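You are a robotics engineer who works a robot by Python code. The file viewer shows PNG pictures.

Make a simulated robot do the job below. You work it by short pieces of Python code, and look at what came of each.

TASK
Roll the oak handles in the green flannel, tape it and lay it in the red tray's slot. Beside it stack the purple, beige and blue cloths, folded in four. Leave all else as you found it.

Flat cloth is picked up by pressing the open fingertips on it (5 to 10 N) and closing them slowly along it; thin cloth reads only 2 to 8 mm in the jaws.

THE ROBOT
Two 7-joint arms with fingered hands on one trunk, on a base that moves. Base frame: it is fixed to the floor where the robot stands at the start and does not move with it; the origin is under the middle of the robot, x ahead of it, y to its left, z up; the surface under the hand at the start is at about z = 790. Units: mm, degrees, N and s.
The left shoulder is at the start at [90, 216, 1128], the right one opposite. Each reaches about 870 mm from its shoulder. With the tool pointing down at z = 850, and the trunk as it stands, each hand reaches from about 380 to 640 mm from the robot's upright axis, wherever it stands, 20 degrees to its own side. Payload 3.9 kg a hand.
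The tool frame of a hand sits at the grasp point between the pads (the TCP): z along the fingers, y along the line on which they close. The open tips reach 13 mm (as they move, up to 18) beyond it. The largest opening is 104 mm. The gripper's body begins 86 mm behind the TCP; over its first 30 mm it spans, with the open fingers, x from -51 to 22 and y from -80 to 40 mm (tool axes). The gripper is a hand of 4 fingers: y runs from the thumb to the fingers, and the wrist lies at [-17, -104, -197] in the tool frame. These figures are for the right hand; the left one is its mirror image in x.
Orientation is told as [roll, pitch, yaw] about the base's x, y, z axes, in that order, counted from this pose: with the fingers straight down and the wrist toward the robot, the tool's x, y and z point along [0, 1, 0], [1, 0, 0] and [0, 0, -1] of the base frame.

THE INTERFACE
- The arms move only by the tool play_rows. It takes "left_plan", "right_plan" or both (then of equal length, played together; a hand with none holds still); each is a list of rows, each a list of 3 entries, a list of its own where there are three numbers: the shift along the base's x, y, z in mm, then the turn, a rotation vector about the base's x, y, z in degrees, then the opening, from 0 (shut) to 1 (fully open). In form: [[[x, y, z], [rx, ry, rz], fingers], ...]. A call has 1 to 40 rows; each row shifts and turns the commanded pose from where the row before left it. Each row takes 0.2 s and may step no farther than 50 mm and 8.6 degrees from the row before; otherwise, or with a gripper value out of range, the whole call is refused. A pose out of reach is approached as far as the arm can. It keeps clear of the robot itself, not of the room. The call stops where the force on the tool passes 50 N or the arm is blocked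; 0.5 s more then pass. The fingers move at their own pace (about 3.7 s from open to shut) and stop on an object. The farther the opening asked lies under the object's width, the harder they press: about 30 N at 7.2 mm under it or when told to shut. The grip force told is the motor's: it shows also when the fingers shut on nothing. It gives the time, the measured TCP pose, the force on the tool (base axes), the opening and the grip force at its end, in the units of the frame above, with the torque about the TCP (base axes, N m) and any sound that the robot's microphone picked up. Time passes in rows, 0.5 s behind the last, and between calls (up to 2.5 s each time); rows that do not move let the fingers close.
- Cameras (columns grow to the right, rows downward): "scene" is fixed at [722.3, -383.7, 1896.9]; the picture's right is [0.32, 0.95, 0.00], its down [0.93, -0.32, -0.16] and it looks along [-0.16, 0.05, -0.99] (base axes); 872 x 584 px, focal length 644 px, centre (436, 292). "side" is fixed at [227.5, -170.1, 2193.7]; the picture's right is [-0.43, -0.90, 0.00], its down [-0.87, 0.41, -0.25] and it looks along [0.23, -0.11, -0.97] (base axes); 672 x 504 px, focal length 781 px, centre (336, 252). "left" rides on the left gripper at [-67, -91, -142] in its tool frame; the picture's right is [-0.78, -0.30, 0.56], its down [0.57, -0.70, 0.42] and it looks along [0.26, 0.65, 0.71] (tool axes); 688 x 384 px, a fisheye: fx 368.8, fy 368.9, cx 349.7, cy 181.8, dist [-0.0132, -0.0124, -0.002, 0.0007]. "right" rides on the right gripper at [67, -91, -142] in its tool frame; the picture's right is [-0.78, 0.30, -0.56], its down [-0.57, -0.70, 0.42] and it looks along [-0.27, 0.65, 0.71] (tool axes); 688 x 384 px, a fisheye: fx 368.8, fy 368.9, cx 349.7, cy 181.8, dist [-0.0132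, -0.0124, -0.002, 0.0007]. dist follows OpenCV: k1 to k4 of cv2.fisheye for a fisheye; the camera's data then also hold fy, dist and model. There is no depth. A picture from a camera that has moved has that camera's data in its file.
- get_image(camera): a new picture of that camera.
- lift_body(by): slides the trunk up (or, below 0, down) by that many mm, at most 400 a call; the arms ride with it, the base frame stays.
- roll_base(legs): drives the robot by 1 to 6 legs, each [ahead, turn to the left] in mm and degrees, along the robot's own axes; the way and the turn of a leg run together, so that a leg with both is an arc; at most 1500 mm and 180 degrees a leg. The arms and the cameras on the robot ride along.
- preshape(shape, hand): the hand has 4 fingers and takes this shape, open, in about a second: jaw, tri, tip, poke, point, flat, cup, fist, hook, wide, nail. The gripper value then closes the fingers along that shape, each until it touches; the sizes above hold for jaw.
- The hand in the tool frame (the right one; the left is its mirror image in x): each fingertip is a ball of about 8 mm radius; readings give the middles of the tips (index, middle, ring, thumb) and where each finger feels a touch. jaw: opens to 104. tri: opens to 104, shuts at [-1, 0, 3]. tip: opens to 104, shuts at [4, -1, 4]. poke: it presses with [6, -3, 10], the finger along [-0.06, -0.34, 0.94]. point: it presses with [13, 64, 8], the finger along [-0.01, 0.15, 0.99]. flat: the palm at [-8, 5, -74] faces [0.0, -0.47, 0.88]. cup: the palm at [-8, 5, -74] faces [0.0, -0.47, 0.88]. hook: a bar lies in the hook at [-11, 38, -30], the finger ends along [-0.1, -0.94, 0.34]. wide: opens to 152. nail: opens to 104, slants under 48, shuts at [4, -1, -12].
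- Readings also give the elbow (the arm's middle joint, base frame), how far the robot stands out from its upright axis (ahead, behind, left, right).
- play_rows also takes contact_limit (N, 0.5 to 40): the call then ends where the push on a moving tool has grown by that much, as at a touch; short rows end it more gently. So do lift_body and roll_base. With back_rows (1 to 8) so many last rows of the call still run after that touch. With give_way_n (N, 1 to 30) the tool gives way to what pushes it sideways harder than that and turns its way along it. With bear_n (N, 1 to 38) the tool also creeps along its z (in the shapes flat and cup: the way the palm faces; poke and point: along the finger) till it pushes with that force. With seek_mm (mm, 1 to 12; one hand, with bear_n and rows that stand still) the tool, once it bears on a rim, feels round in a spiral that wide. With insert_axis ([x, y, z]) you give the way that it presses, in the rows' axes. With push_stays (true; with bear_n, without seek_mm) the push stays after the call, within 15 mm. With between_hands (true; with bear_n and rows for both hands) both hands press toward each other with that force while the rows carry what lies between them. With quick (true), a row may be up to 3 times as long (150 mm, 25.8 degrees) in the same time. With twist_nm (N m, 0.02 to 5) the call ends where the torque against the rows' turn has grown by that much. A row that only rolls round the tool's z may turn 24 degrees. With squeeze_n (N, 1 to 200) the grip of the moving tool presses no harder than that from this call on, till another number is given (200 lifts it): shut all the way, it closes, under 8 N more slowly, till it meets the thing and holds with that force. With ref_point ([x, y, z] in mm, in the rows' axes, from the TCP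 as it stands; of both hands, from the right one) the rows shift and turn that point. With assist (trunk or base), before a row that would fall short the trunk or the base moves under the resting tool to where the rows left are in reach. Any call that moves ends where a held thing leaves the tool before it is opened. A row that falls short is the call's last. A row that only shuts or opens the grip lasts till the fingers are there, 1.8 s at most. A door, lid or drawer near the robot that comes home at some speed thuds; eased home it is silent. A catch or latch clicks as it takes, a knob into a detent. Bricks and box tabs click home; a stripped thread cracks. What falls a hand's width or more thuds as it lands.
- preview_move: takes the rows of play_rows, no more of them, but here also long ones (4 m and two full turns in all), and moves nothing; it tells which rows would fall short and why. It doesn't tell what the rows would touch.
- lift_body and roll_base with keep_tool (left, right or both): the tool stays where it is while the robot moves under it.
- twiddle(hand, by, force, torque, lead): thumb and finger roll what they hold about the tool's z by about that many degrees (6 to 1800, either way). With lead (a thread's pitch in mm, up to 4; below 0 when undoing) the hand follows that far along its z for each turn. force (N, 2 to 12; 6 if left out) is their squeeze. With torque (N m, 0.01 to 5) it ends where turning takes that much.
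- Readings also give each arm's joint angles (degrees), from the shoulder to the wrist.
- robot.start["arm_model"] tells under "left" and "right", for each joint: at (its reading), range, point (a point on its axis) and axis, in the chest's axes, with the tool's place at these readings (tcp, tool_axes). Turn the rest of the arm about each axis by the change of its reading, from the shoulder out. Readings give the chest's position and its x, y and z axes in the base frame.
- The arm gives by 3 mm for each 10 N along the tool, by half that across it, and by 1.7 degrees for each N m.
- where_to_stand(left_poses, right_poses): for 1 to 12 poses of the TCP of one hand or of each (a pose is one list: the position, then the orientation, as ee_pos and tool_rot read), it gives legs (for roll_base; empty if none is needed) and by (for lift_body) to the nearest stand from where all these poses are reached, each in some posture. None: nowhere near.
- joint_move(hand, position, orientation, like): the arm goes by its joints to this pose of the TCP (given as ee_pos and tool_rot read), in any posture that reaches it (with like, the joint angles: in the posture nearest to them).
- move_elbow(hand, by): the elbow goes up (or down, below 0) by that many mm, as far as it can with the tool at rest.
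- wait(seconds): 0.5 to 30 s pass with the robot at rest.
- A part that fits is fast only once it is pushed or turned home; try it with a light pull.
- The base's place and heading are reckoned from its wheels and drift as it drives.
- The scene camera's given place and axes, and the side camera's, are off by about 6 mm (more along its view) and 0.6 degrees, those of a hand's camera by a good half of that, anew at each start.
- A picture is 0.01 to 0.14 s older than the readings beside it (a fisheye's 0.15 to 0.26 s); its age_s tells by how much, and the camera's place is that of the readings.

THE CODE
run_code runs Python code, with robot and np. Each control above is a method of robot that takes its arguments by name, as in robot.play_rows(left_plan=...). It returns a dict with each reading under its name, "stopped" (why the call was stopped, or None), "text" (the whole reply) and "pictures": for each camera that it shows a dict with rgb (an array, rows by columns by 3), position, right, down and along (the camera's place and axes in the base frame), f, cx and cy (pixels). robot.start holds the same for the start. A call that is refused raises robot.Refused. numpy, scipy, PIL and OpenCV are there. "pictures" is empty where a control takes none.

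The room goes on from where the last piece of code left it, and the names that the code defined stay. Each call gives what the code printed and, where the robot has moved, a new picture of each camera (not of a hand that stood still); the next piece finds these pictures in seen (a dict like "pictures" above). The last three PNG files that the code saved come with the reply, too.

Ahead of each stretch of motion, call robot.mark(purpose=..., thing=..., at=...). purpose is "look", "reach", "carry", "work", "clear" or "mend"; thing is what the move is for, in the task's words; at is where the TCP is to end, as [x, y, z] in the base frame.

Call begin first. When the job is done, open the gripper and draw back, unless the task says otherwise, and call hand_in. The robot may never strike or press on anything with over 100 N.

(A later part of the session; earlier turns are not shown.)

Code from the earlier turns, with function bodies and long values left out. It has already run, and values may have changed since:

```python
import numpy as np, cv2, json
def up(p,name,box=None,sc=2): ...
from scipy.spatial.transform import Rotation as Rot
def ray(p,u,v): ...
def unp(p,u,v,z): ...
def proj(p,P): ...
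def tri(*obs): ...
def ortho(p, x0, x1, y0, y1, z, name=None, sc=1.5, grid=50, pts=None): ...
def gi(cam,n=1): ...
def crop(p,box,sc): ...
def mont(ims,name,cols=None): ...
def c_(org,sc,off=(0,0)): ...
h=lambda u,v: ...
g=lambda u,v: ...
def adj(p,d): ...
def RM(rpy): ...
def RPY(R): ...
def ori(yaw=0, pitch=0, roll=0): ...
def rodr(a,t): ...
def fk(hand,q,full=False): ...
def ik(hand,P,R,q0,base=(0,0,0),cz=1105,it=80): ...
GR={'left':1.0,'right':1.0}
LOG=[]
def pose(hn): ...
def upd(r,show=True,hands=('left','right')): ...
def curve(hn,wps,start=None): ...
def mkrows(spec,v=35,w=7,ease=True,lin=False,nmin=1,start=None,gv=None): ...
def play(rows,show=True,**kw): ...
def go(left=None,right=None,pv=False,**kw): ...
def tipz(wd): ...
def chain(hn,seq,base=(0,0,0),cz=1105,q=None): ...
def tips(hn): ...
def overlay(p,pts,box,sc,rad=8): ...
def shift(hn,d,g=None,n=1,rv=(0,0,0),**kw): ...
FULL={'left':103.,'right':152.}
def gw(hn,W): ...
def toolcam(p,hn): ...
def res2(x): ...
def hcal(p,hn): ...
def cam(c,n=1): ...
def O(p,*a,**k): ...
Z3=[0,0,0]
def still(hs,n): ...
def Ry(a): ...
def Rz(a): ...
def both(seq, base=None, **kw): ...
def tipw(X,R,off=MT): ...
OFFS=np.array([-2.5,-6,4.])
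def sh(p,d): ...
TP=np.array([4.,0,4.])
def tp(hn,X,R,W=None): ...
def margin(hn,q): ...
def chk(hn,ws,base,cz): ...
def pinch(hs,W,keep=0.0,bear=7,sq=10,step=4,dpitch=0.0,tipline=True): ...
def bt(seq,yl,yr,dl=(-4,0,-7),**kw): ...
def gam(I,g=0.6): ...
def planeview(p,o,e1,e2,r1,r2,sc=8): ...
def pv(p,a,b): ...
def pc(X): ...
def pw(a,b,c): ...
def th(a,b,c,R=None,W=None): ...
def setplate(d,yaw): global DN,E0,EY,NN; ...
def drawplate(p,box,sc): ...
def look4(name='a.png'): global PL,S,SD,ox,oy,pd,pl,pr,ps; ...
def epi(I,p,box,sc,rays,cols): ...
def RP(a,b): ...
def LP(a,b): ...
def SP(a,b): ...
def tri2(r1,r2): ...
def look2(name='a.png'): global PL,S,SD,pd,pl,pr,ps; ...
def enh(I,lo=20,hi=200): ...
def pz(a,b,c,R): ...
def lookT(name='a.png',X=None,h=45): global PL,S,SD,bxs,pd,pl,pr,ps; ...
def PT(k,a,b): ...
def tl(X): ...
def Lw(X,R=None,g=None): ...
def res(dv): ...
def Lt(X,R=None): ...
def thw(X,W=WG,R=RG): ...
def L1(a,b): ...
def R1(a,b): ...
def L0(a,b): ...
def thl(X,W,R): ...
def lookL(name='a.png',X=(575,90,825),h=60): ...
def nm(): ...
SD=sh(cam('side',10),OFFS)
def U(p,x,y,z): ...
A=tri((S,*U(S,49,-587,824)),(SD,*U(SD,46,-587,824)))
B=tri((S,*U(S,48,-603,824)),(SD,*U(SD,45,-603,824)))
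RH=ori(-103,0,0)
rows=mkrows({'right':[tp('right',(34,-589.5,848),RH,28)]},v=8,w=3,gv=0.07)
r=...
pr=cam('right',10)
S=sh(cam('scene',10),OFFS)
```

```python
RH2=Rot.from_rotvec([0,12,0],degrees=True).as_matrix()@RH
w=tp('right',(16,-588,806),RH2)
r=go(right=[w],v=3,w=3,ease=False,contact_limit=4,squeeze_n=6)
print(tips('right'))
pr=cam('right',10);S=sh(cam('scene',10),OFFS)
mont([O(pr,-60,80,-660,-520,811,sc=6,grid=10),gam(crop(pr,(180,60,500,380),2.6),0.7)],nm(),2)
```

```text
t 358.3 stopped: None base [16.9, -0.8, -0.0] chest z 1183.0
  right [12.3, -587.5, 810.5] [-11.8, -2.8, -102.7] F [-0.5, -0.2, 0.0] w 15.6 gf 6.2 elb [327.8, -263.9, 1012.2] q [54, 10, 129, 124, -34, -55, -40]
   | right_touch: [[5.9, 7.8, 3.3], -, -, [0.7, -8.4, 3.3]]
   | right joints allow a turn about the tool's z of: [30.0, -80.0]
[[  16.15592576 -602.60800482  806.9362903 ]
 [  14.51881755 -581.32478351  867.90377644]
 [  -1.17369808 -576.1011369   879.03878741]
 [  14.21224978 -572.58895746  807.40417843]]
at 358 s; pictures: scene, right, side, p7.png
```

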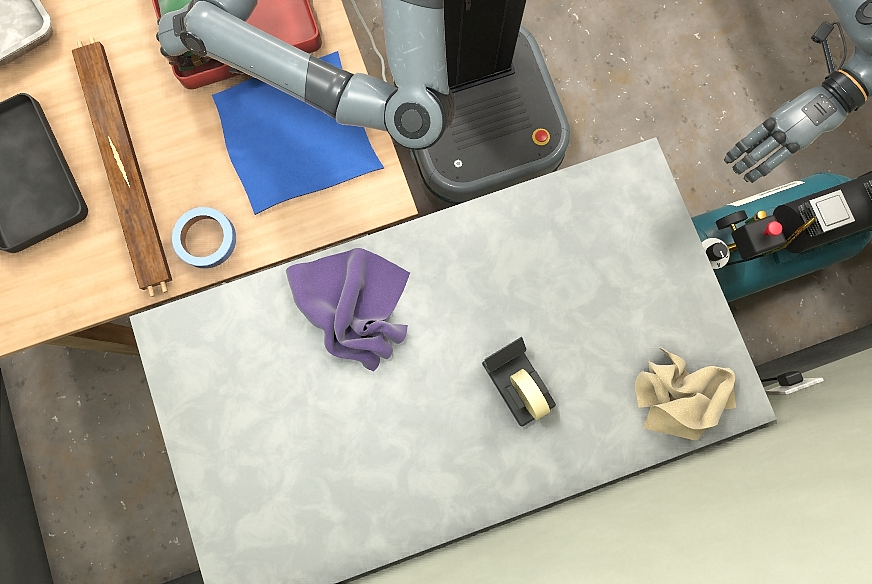

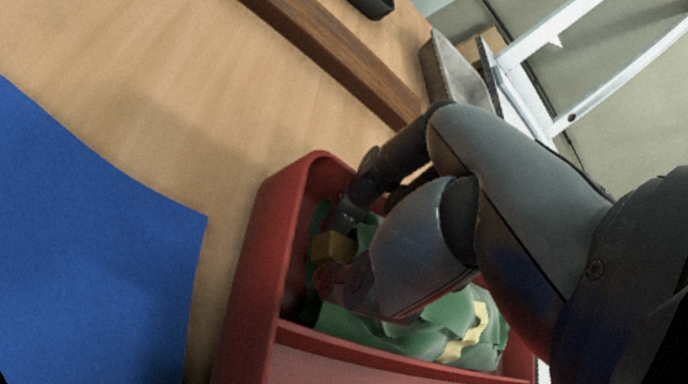

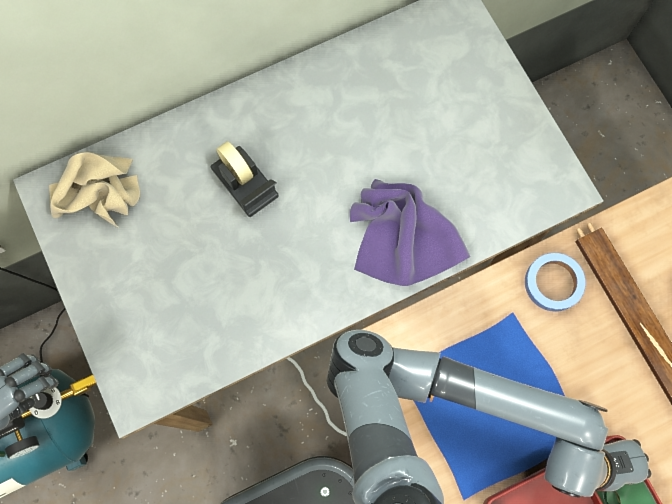

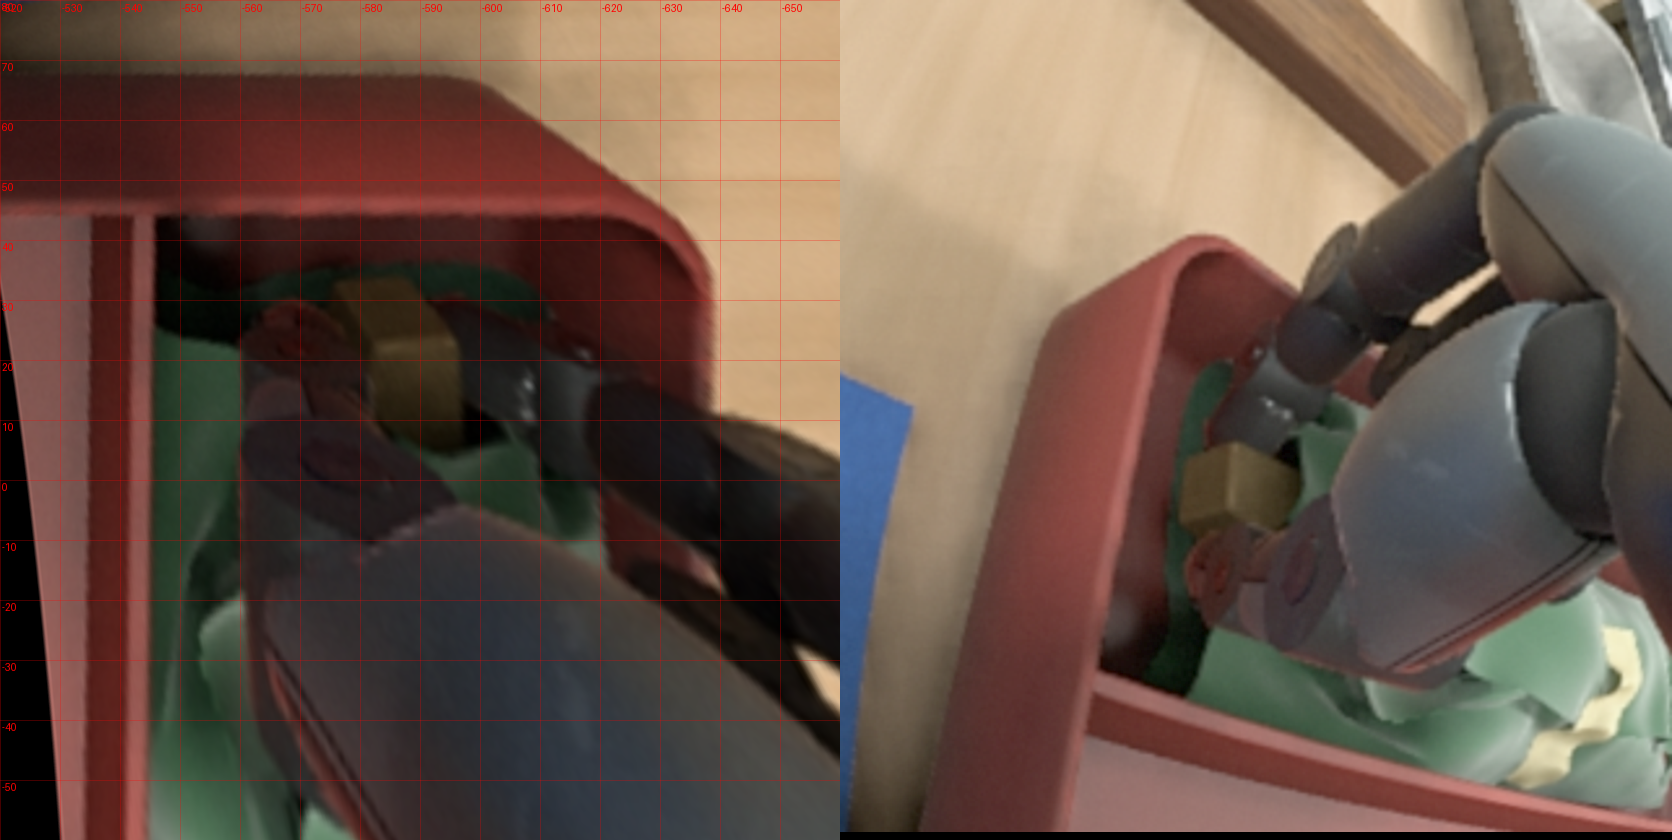

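```python
rows=mkrows({'right':[tp('right',(17,-588,806),RH2,22),tp('right',(35,-589,805),RH2,22)]},v=5,ease=False,gv=0.04)
rows['right_plan']=[[Z3,Z3,gw('right',22)]]+rows['right_plan']
for row in rows['right_plan']: row[2]=gw('right',22)
r=play(rows,contact_limit=3)
print(tips('right'))
pr=cam('right',10);S=sh(cam('scene',10),OFFS)
mont([O(pr,-60,80,-660,-520,811,sc=6,grid=10),gam(crop(pr,(180,60,500,380),2.6),0.7)],nm(),2)
RH3=Rot.from_rotvec([0,38,0],degrees=True).as_matrix()@ori(-97,0,0)
go(right=[tp('right',(20,-587,804),Rot.from_rotvec([0,30,0],degrees=True).as_matrix()@ori(-99,0,0)),tp('right',(2,-585,803),RH3)],pv=True,v=4,w=4)
```

```text
t 361.3 stopped: None base [16.9, -0.8, -0.0] chest z 1183.0
  right [31.3, -588.2, 810.6] [-11.8, -2.8, -102.7] F [-1.1, -0.1, 0.1] w 21.4 gf 0.0 elb [337.0, -255.1, 1021.9] q [57, 9, 129, 124, -37, -52, -37]
   | right_touch: [-, -, -, [9.2, -31.1, -14.3]]
   | right joints allow a turn about the tool's z of: [30.0, -80.0]
[[  34.24648381 -607.47003885  805.90917537]
 [  31.8537052  -582.29827111  857.11099877]
 [  15.41775629 -574.17966016  869.42350215]
 [  35.14815808 -568.66623792  806.05755372]]
11 rows: every row is in reach
right fingertips at the last pose, as now bent (base frame): [[4.0, -603.0, 801.0], [22.0, -580.0, 851.0], [12.0, -574.0, 869.0], [2.0, -564.0, 804.0]]
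at 361 s; pictures: scene, right, side, p8.png
```

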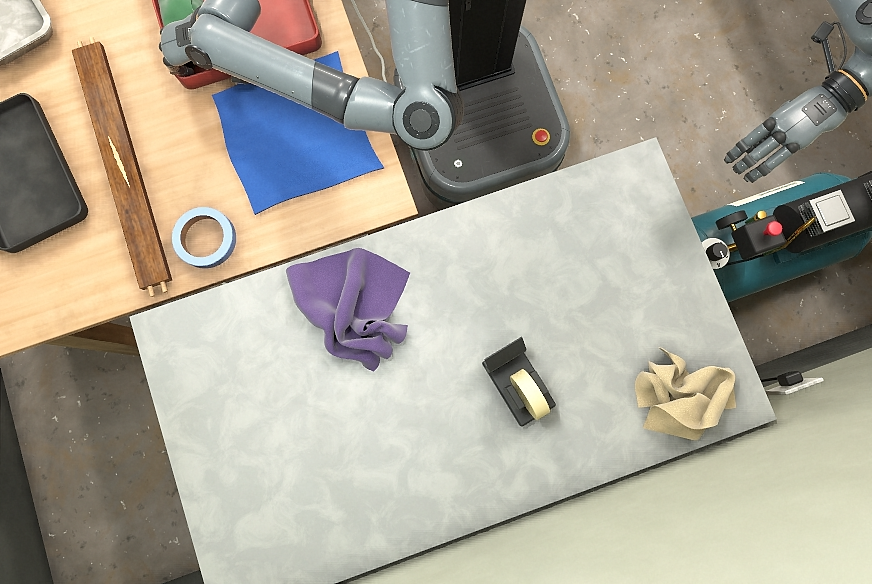

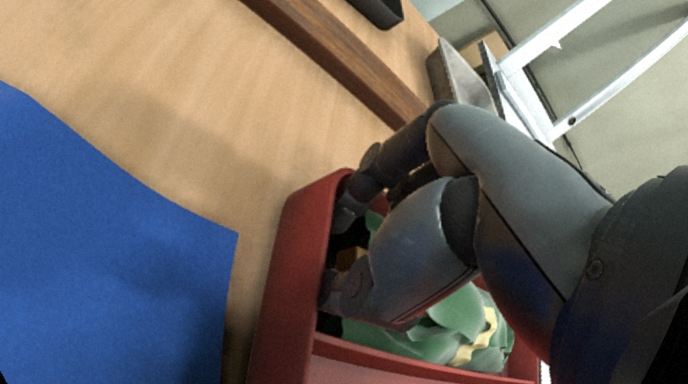

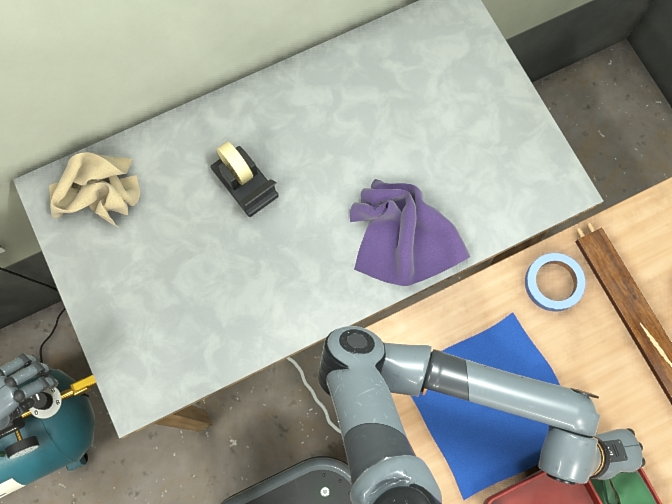

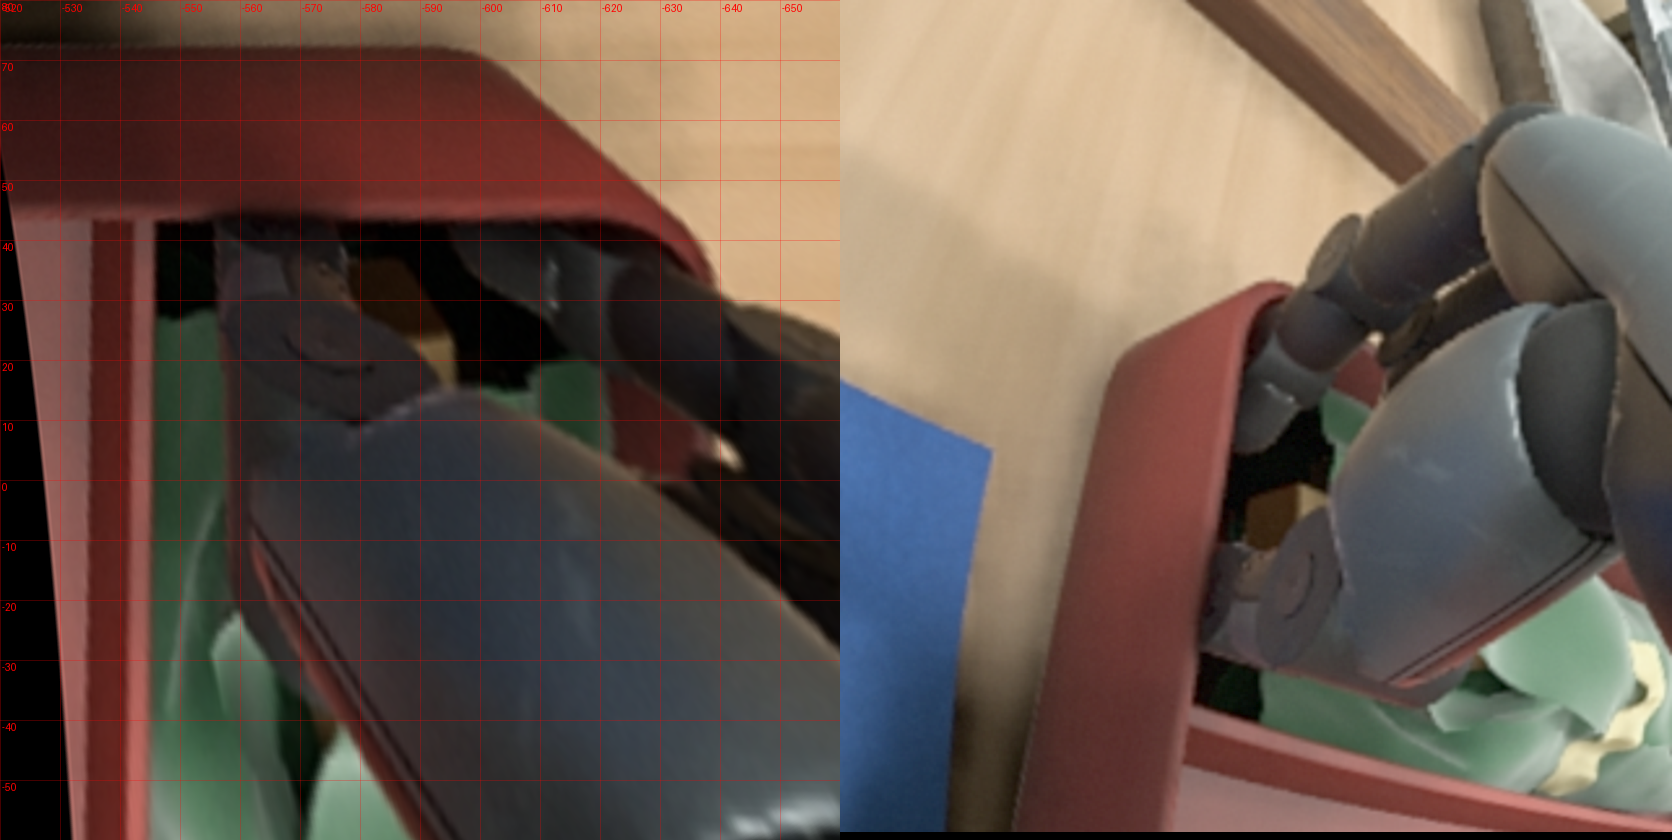

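```python
r=play({'right_plan':[[[-1,0,0],Z3,gw('right',12)],[[-1,0,0],Z3,0.0]]+[[Z3,Z3,0.0]]*2},squeeze_n=6)
RH3=Rot.from_rotvec([0,40,0],degrees=True).as_matrix()@ori(-97,0,0)
r=go(right=[tp('right',(20,-587,803.5),Rot.from_rotvec([0,30,0],degrees=True).as_matrix()@ori(-99,0,0)),tp('right',(-2,-585,803),RH3)],v=4,w=4,contact_limit=4,ease=False)
print(tips('right'))
pr=cam('right',10);S=sh(cam('scene',10),OFFS)
mont([O(pr,-60,80,-660,-520,811,sc=6,grid=10),gam(crop(pr,(180,60,560,380),2.6),0.6)],nm(),2)
```

```text
t 362.6 stopped: None base [17.0, -0.8, -0.0] chest z 1183.0
  right [30.2, -587.5, 810.3] [-11.8, -2.8, -102.7] F [-0.1, -0.4, 0.1] w 2.3 gf 0.2 elb [336.1, -253.9, 1021.1] q [57, 9, 129, 124, -37, -53, -38]
   | left_mean force: [-0.01, 0.27, -0.2]
   | right_mean force: [-0.16, -0.41, -0.07]
   | right joints allow a turn about the tool's z of: [30.0, -80.0]
t 365.1 stopped: None base [16.9, -0.8, -0.0] chest z 1183.2
  right [-1.7, -584.6, 807.9] [-39.4, -4.3, -95.6] F [0.3, -0.2, 0.6] w 0.0 gf 6.0 elb [337.1, -219.9, 1018.0] q [58, 2, 134, 116, -64, -27, -28]
   | right joints allow a turn about the tool's z of: [0.0, -170.0]
[[   1.03046206 -587.74941468  800.43302176]
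 [  26.12772996 -582.06708223  858.86912568]
 [  16.73911431 -577.22220119  876.1353072 ]
 [  -4.81472239 -578.21545298  807.00777596]]
at 365 s; pictures: scene, right, side, p9.png
```

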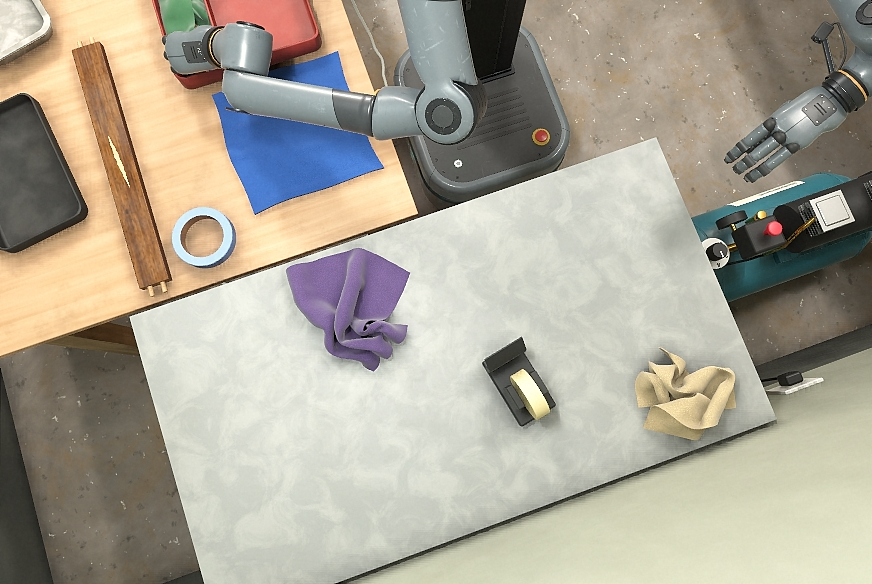

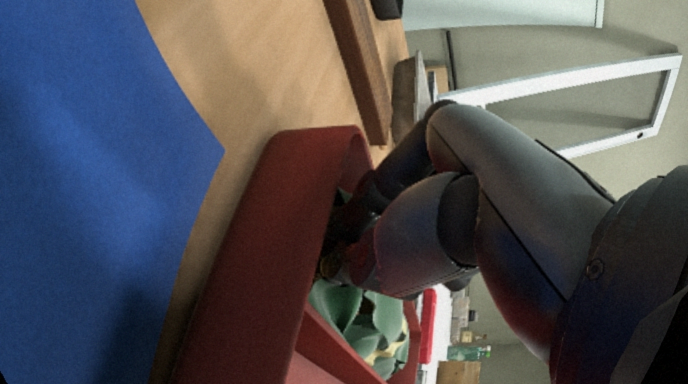

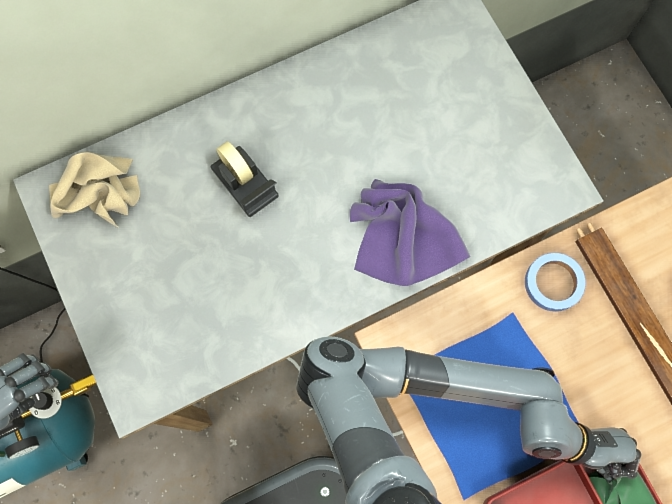

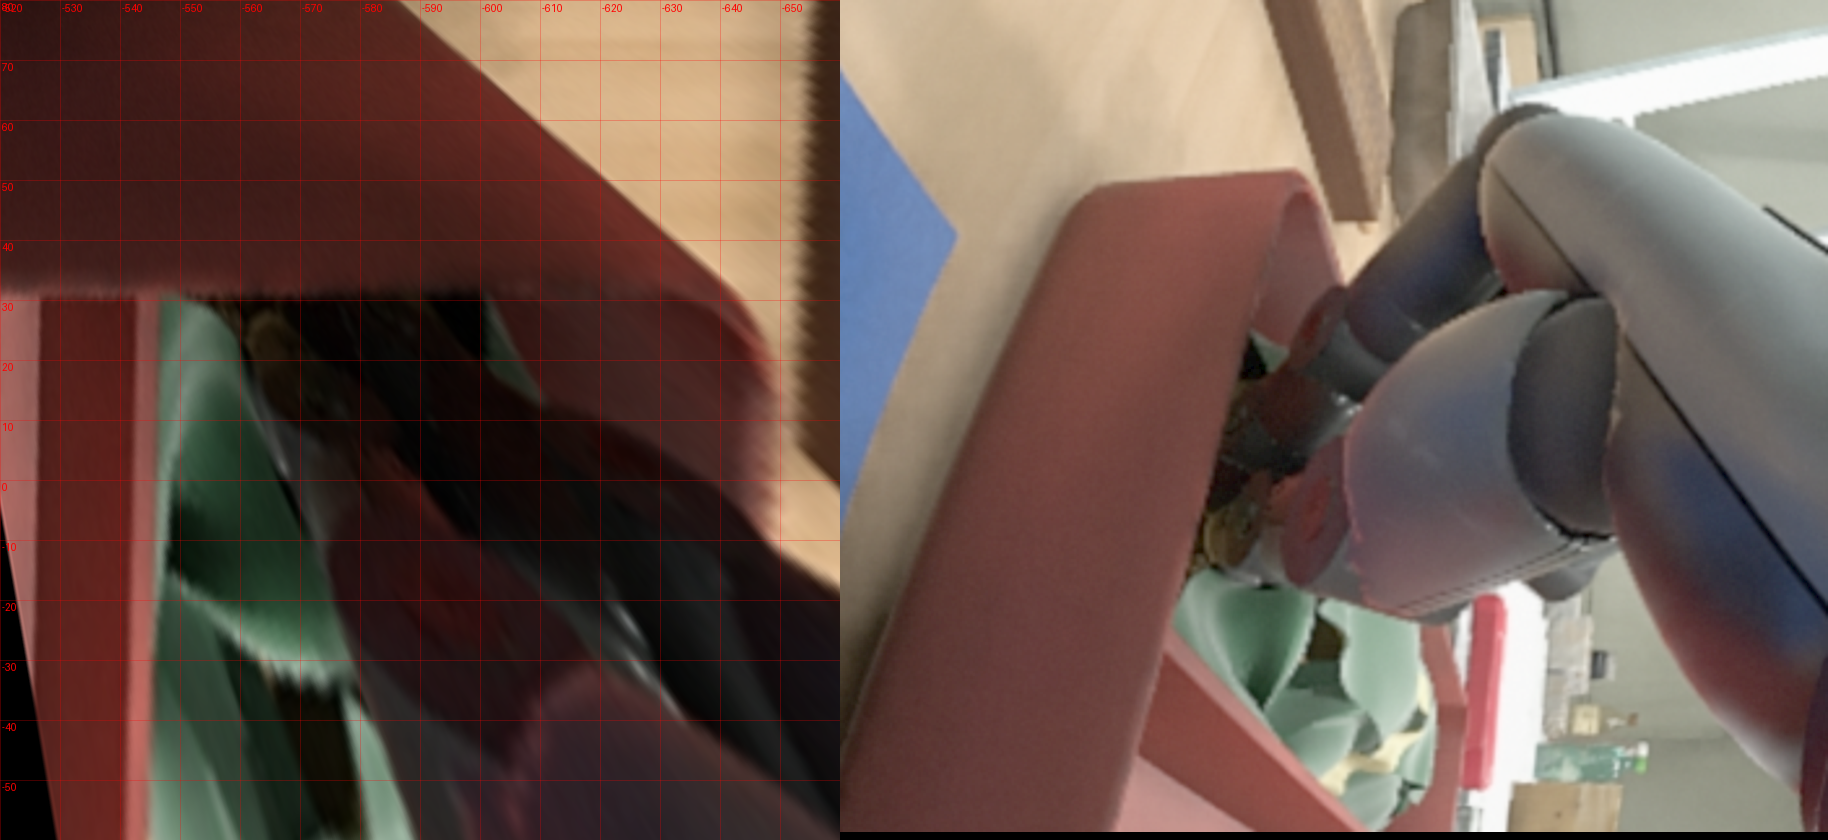

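```python
robot.mark(purpose="clear",thing="taped roll in the slot",at=[40,-560,900])
Ry=lambda a:Rot.from_rotvec([0,a,0],degrees=True).as_matrix()
r=go(right=[tp('right',(16,-585,810),Ry(34)@ori(-97,0,0)),tp('right',(30,-584,835),Ry(25)@ori(-95,0,0)),tp('right',(40,-560,900),ori(-88,0,0))],v=[6,10,20],w=6)
pr=cam('right',10);S=sh(cam('scene',10),OFFS)
mont([O(pr,-280,80,-660,-510,812,sc=3,grid=25),O(S,-150,80,-660,-510,812,sc=3,grid=25),gam(crop(pr,(250,180,600,384),3),0.7)],nm(),3)
```

```text
t 367.9 stopped: None base [16.9, -0.8, -0.0] chest z 1182.8
  right [35.8, -560.5, 905.4] [-0.2, -0.4, -87.8] F [-0.2, -0.3, -0.3] w 0.0 gf 3.2 elb [332.0, -329.0, 1048.7] q [57, 24, 121, 137, -31, -90, -62]
   | right joints allow a turn about the tool's z of: [220.0, -110.0]
at 369 s; pictures: scene, right, side, p10.png
```

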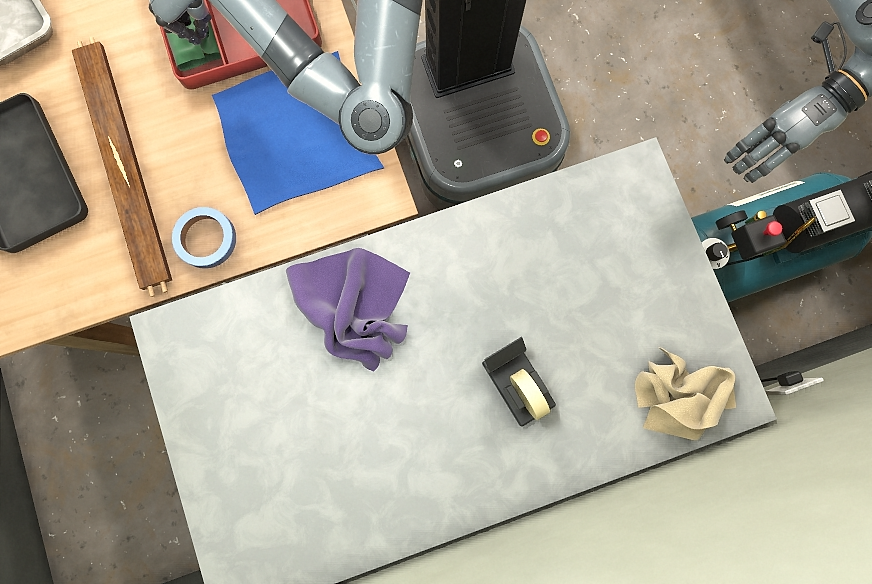

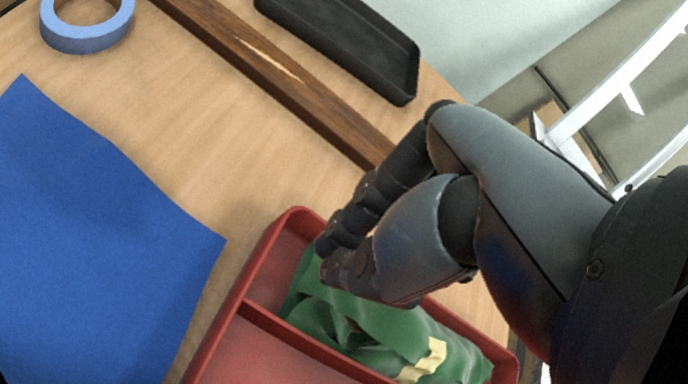

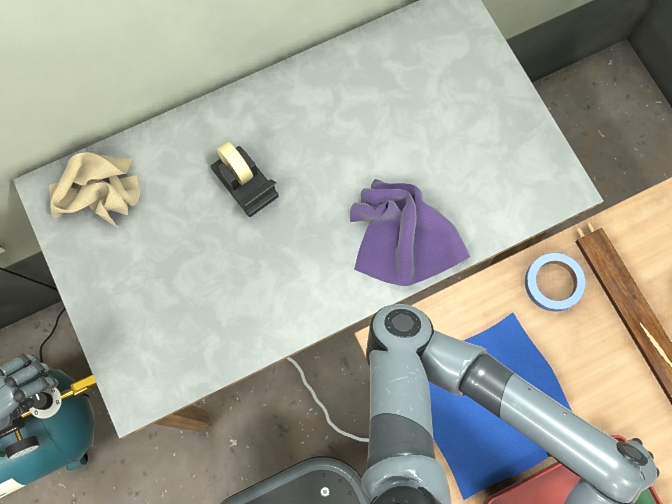

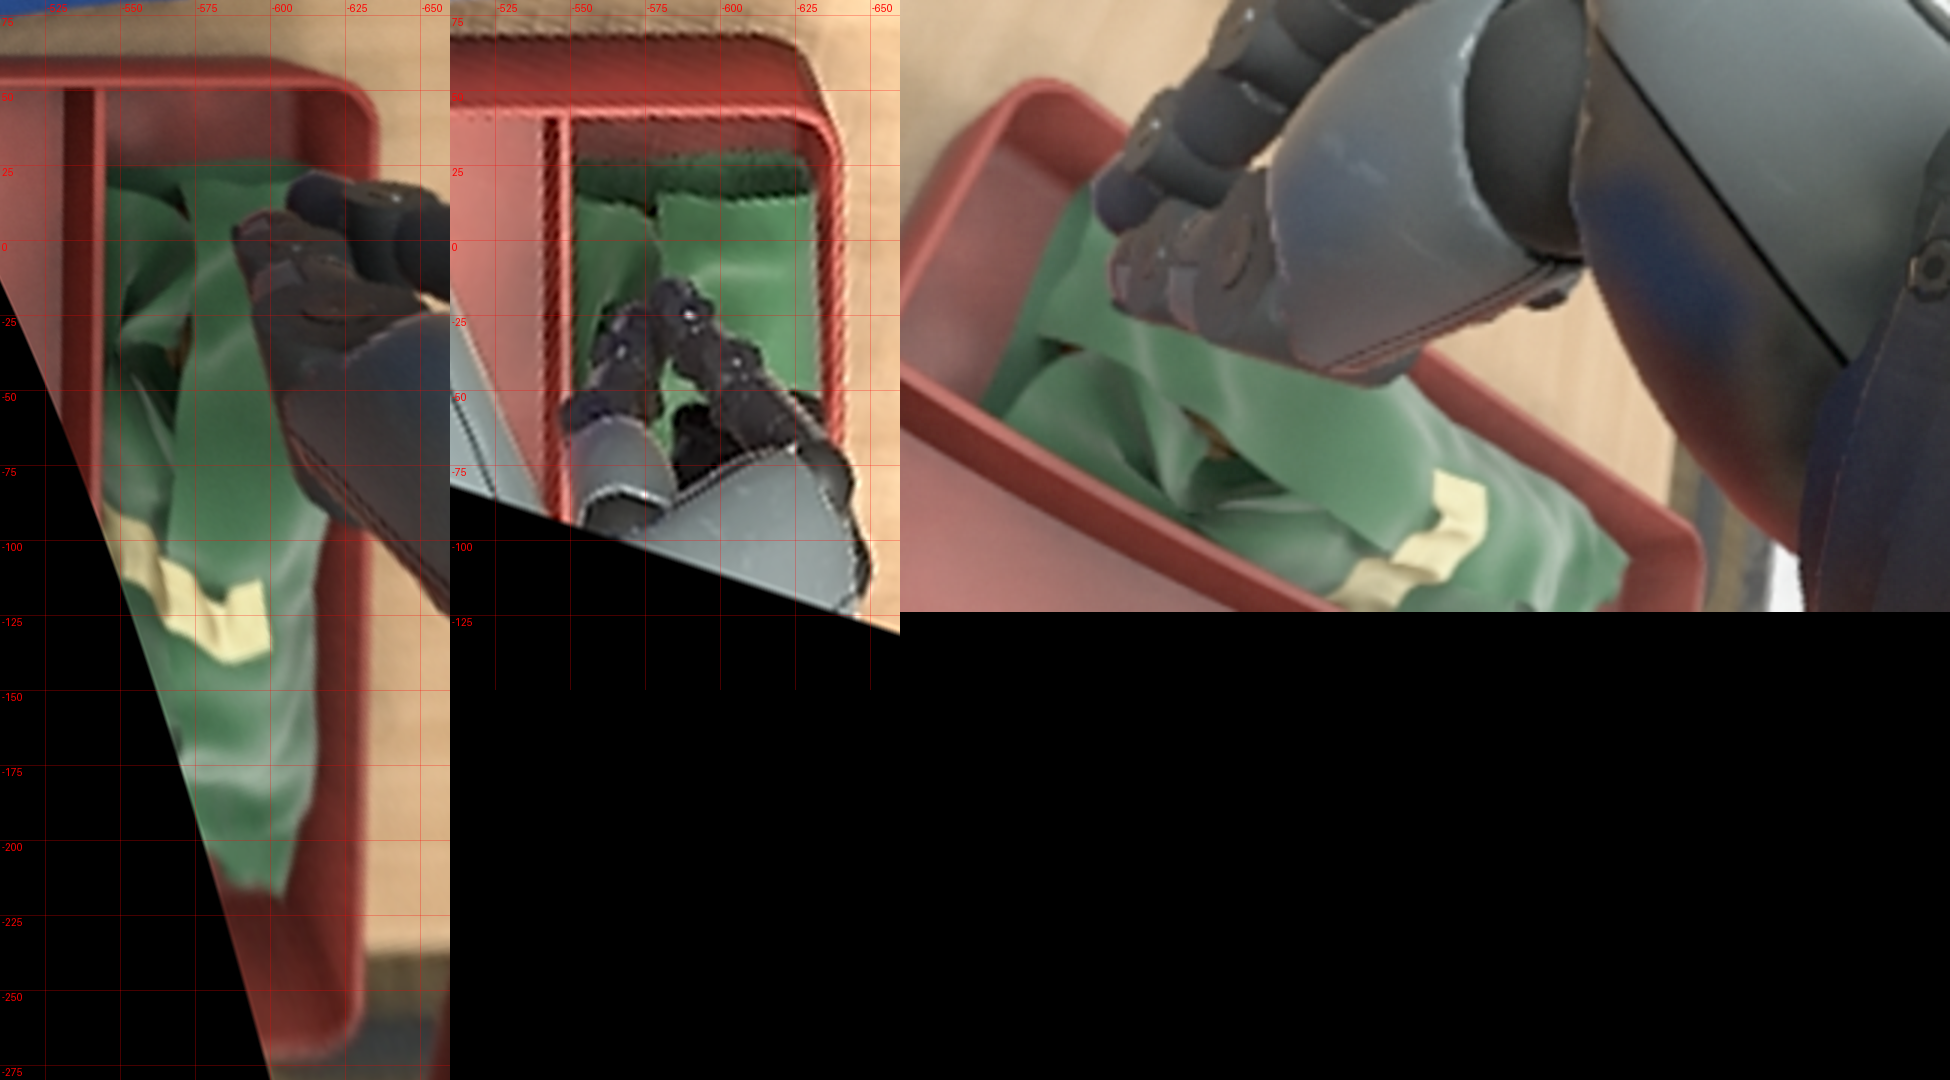

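```python
pr=cam('right',24);S=sh(cam('scene',16),OFFS);SD=sh(cam('side',16),OFFS)
mont([gam(crop(pr,(270,250,400,380),7),0.55),gam(crop(S,(165,25,230,90),14),0.7)],nm(),2)
mont([O(S,400,690,-590,-310,812,sc=3.3,grid=50),O(SD,400,690,-590,-310,812,sc=3.3,grid=50)],nm(),2)
```

```text
at 373 s; pictures: p11.png, p12.png
```

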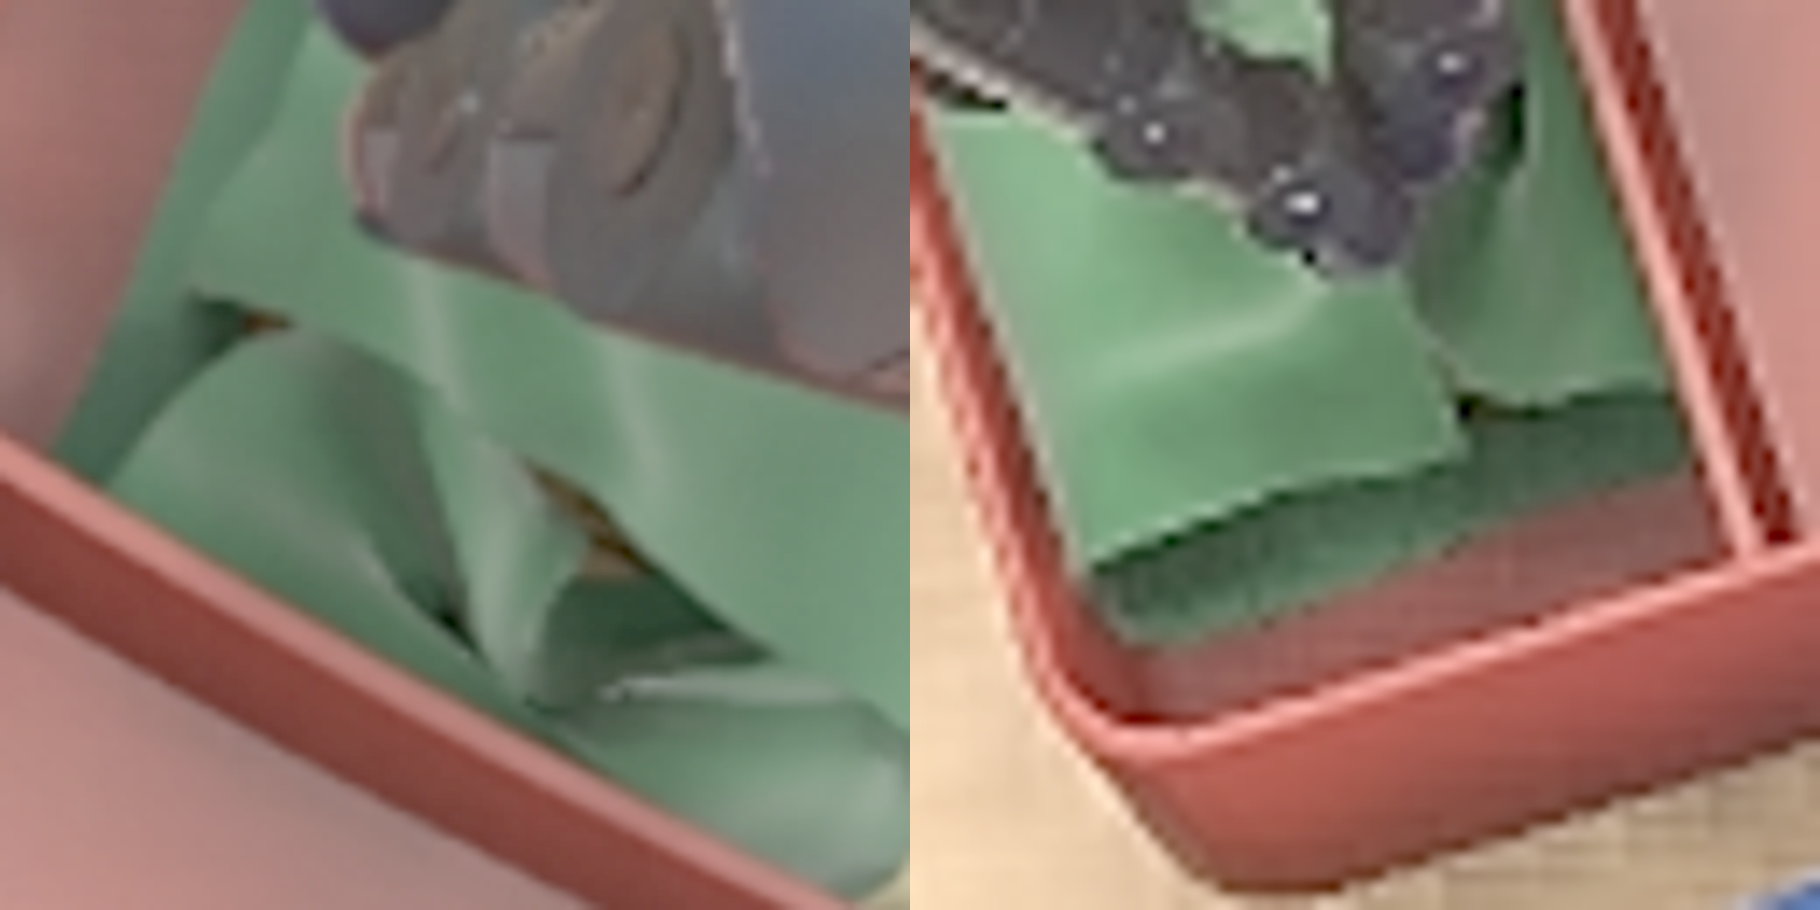

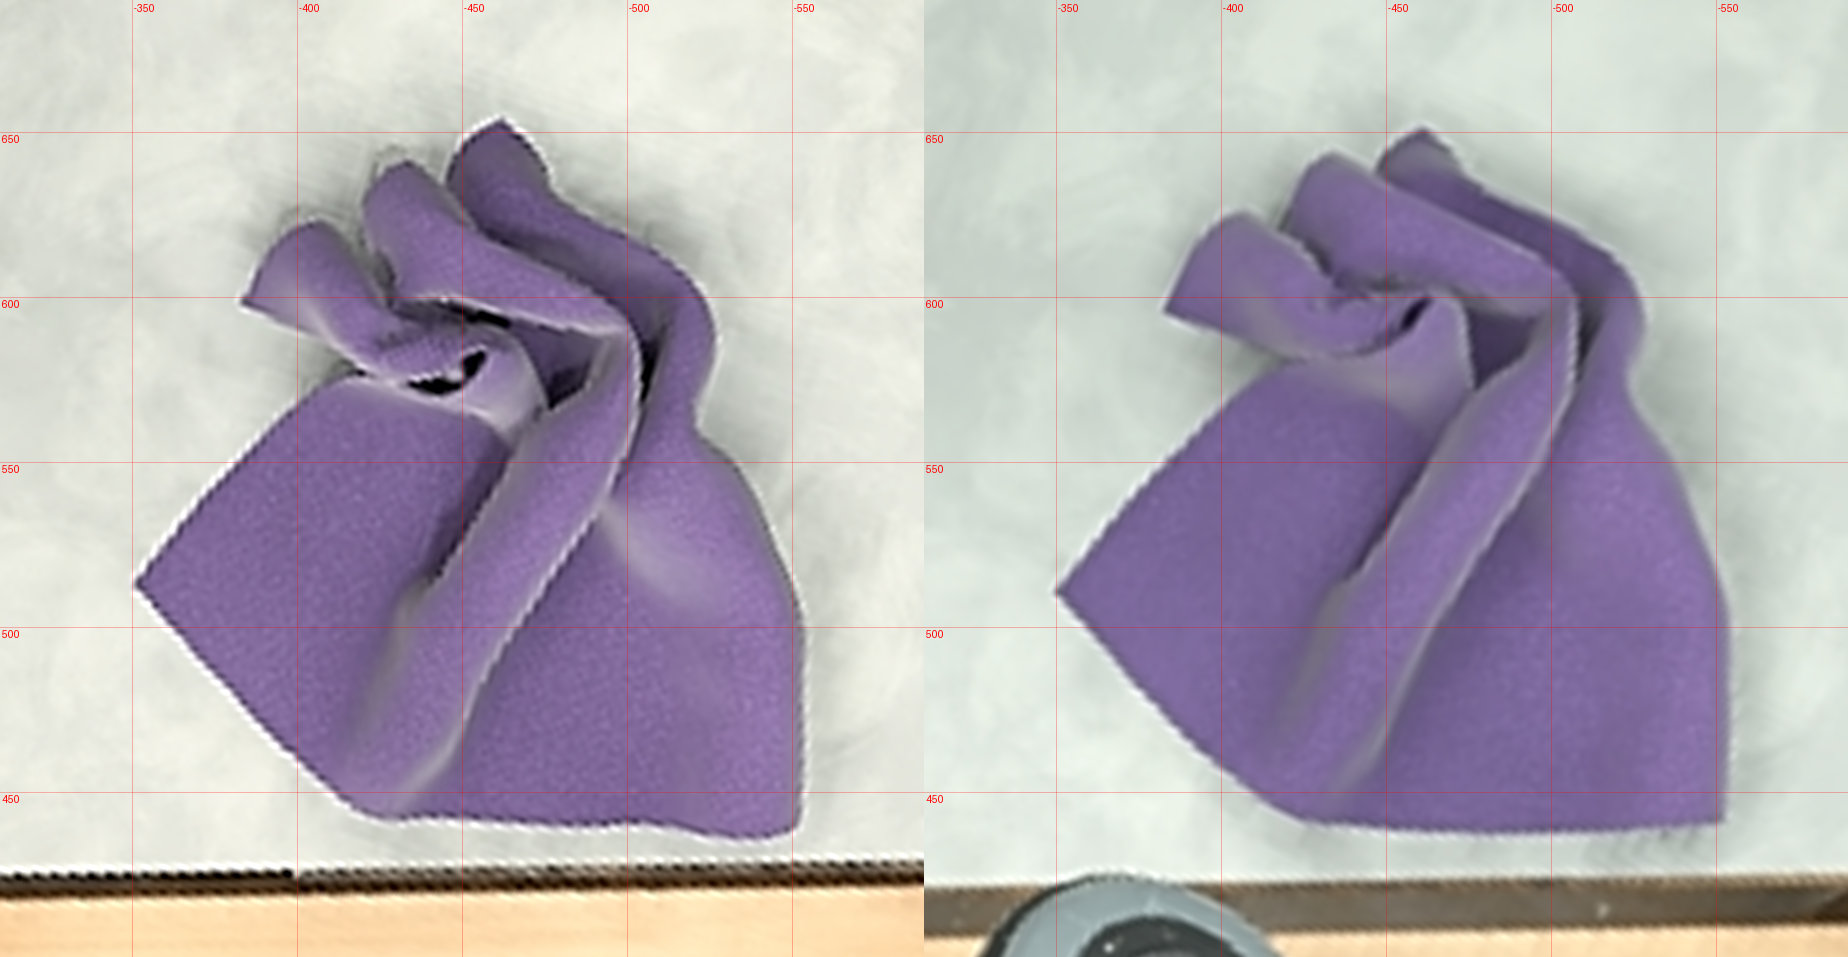

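```python
rng=np.random.default_rng(0)
def best(hn,P,R,base=(17,0,0),cz=1184,n=10,neg=True):
    out=[]
    seeds=[[32,21,-52,97,5,-81,65],[10,40,0,110,0,-80,0],[22,21,131,124,-7,-96,-43],[-20,60,60,120,80,-90,10],[-30,30,0,100,0,-80,0],[0,70,0,120,60,-80,60],[0,70,0,120,60,-80,-60]]
    if hn=='left': seeds=[[4,43,5,115,96,-74,-50],[32,21,52,97,-5,-81,-65],[10,40,0,110,0,-80,0],[50,10,60,70,0,-70,-30],[-20,60,-60,120,-80,-90,-10]]
    for s in seeds:
        q,e,el=ik(hn,P,R,s,base=base,cz=cz,it=70)
        if e<2 and q[5]<0: out.append((margin(hn,q),q.astype(int).tolist(),el.astype(int).tolist()))
    out.sort(key=lambda t:-t[0]);return out[0] if out else None
for base in ((17,0,0),(17,0,-45),(17,0,-90)):
    print('base',base)
    for name,P,R in (('yaw0 p-35',(-105,-454,805),ori(0,-35,0)),('yaw0 p0 high',(0,-454,930),ori(0,0,0)),('yaw180 p-35',(-50,-454,805),ori(180,-35,0)),('yaw180 p0',(-150,-454,930),ori(180,0,0)),('yaw0 p+25',(-30,-454,805),ori(0,25,0)),('yaw-90 p-20',(-30,-400,805),ori(-90,-20,0))):
        print('  ',name,best('right',P,R,base))
print(best('left',(513,-370,817),ori(-90,0,0)),best('right',(455,-538,817),ori(45,0,0)))
```

```text
base (17, 0, 0)
   yaw0 p-35 (np.float64(6.0), [-52, -9, 88, 88, 119, -109, -100], [-143, -172, 1000])
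   yaw0 p0 high None
   yaw180 p-35 (np.float64(10.0), [-19, 108, -60, 134, 90, -82, -153], [88, -507, 1247])
   yaw180 p0 (np.float64(13.0), [53, 42, 132, 131, -74, -63, 12], [291, -407, 1073])
   yaw0 p+25 (np.float64(4.0), [-52, -18, 61, 140, 49, -97, -63], [-117, -129, 989])
   yaw-90 p-20 None
base (17, 0, -45)
   yaw0 p-35 (np.float64(25.0), [-41, 14, 46, 114, 110, -90, -86], [-273, -125, 967])
   yaw0 p0 high None
   yaw180 p-35 (np.float64(8.0), [77, 60, -121, 118, 101, -107, -152], [-52, -507, 1188])
   yaw180 p0 None
   yaw0 p+25 (np.float64(4.0), [-40, 71, 4, 140, 58, -67, -11], [-350, -324, 1114])
   yaw-90 p-20 (np.float64(7.0), [-53, 51, -35, 137, -57, -76, 110], [-367, -199, 1073])
base (17, 0, -90)
   yaw0 p-35 (np.float64(40.0), [6, 36, -12, 100, 107, -75, -79], [-371, -128, 952])
   yaw0 p0 high (np.float64(21.0), [41, 49, -43, 123, 81, -71, -21], [-386, -269, 1059])
   yaw180 p-35 None
   yaw180 p0 None
   yaw0 p+25 (np.float64(32.0), [55, 45, -74, 112, 68, -71, -13], [-351, -313, 1085])
   yaw-90 p-20 (np.float64(23.0), [-19, 20, -53, 121, -50, -60, 62], [-281, 14, 915])
None (np.float64(50.0), [-13, 69, 9, 88, 102, -65, -62], [72, -494, 1082])
at 373 s; pictures: none, as the robot has not moved
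```

```python
mont([O(S,-700,650,-550,450,0,sc=0.8,grid=100),O(SD,-300,650,-550,450,0,sc=0.8,grid=100)],nm(),2)
pl=cam('left',8)
mont([gam(crop(pl,(0,0,688,384),2),0.8)],nm(),1)
```

```text
at 375 s; pictures: p13.png, p14.png
```

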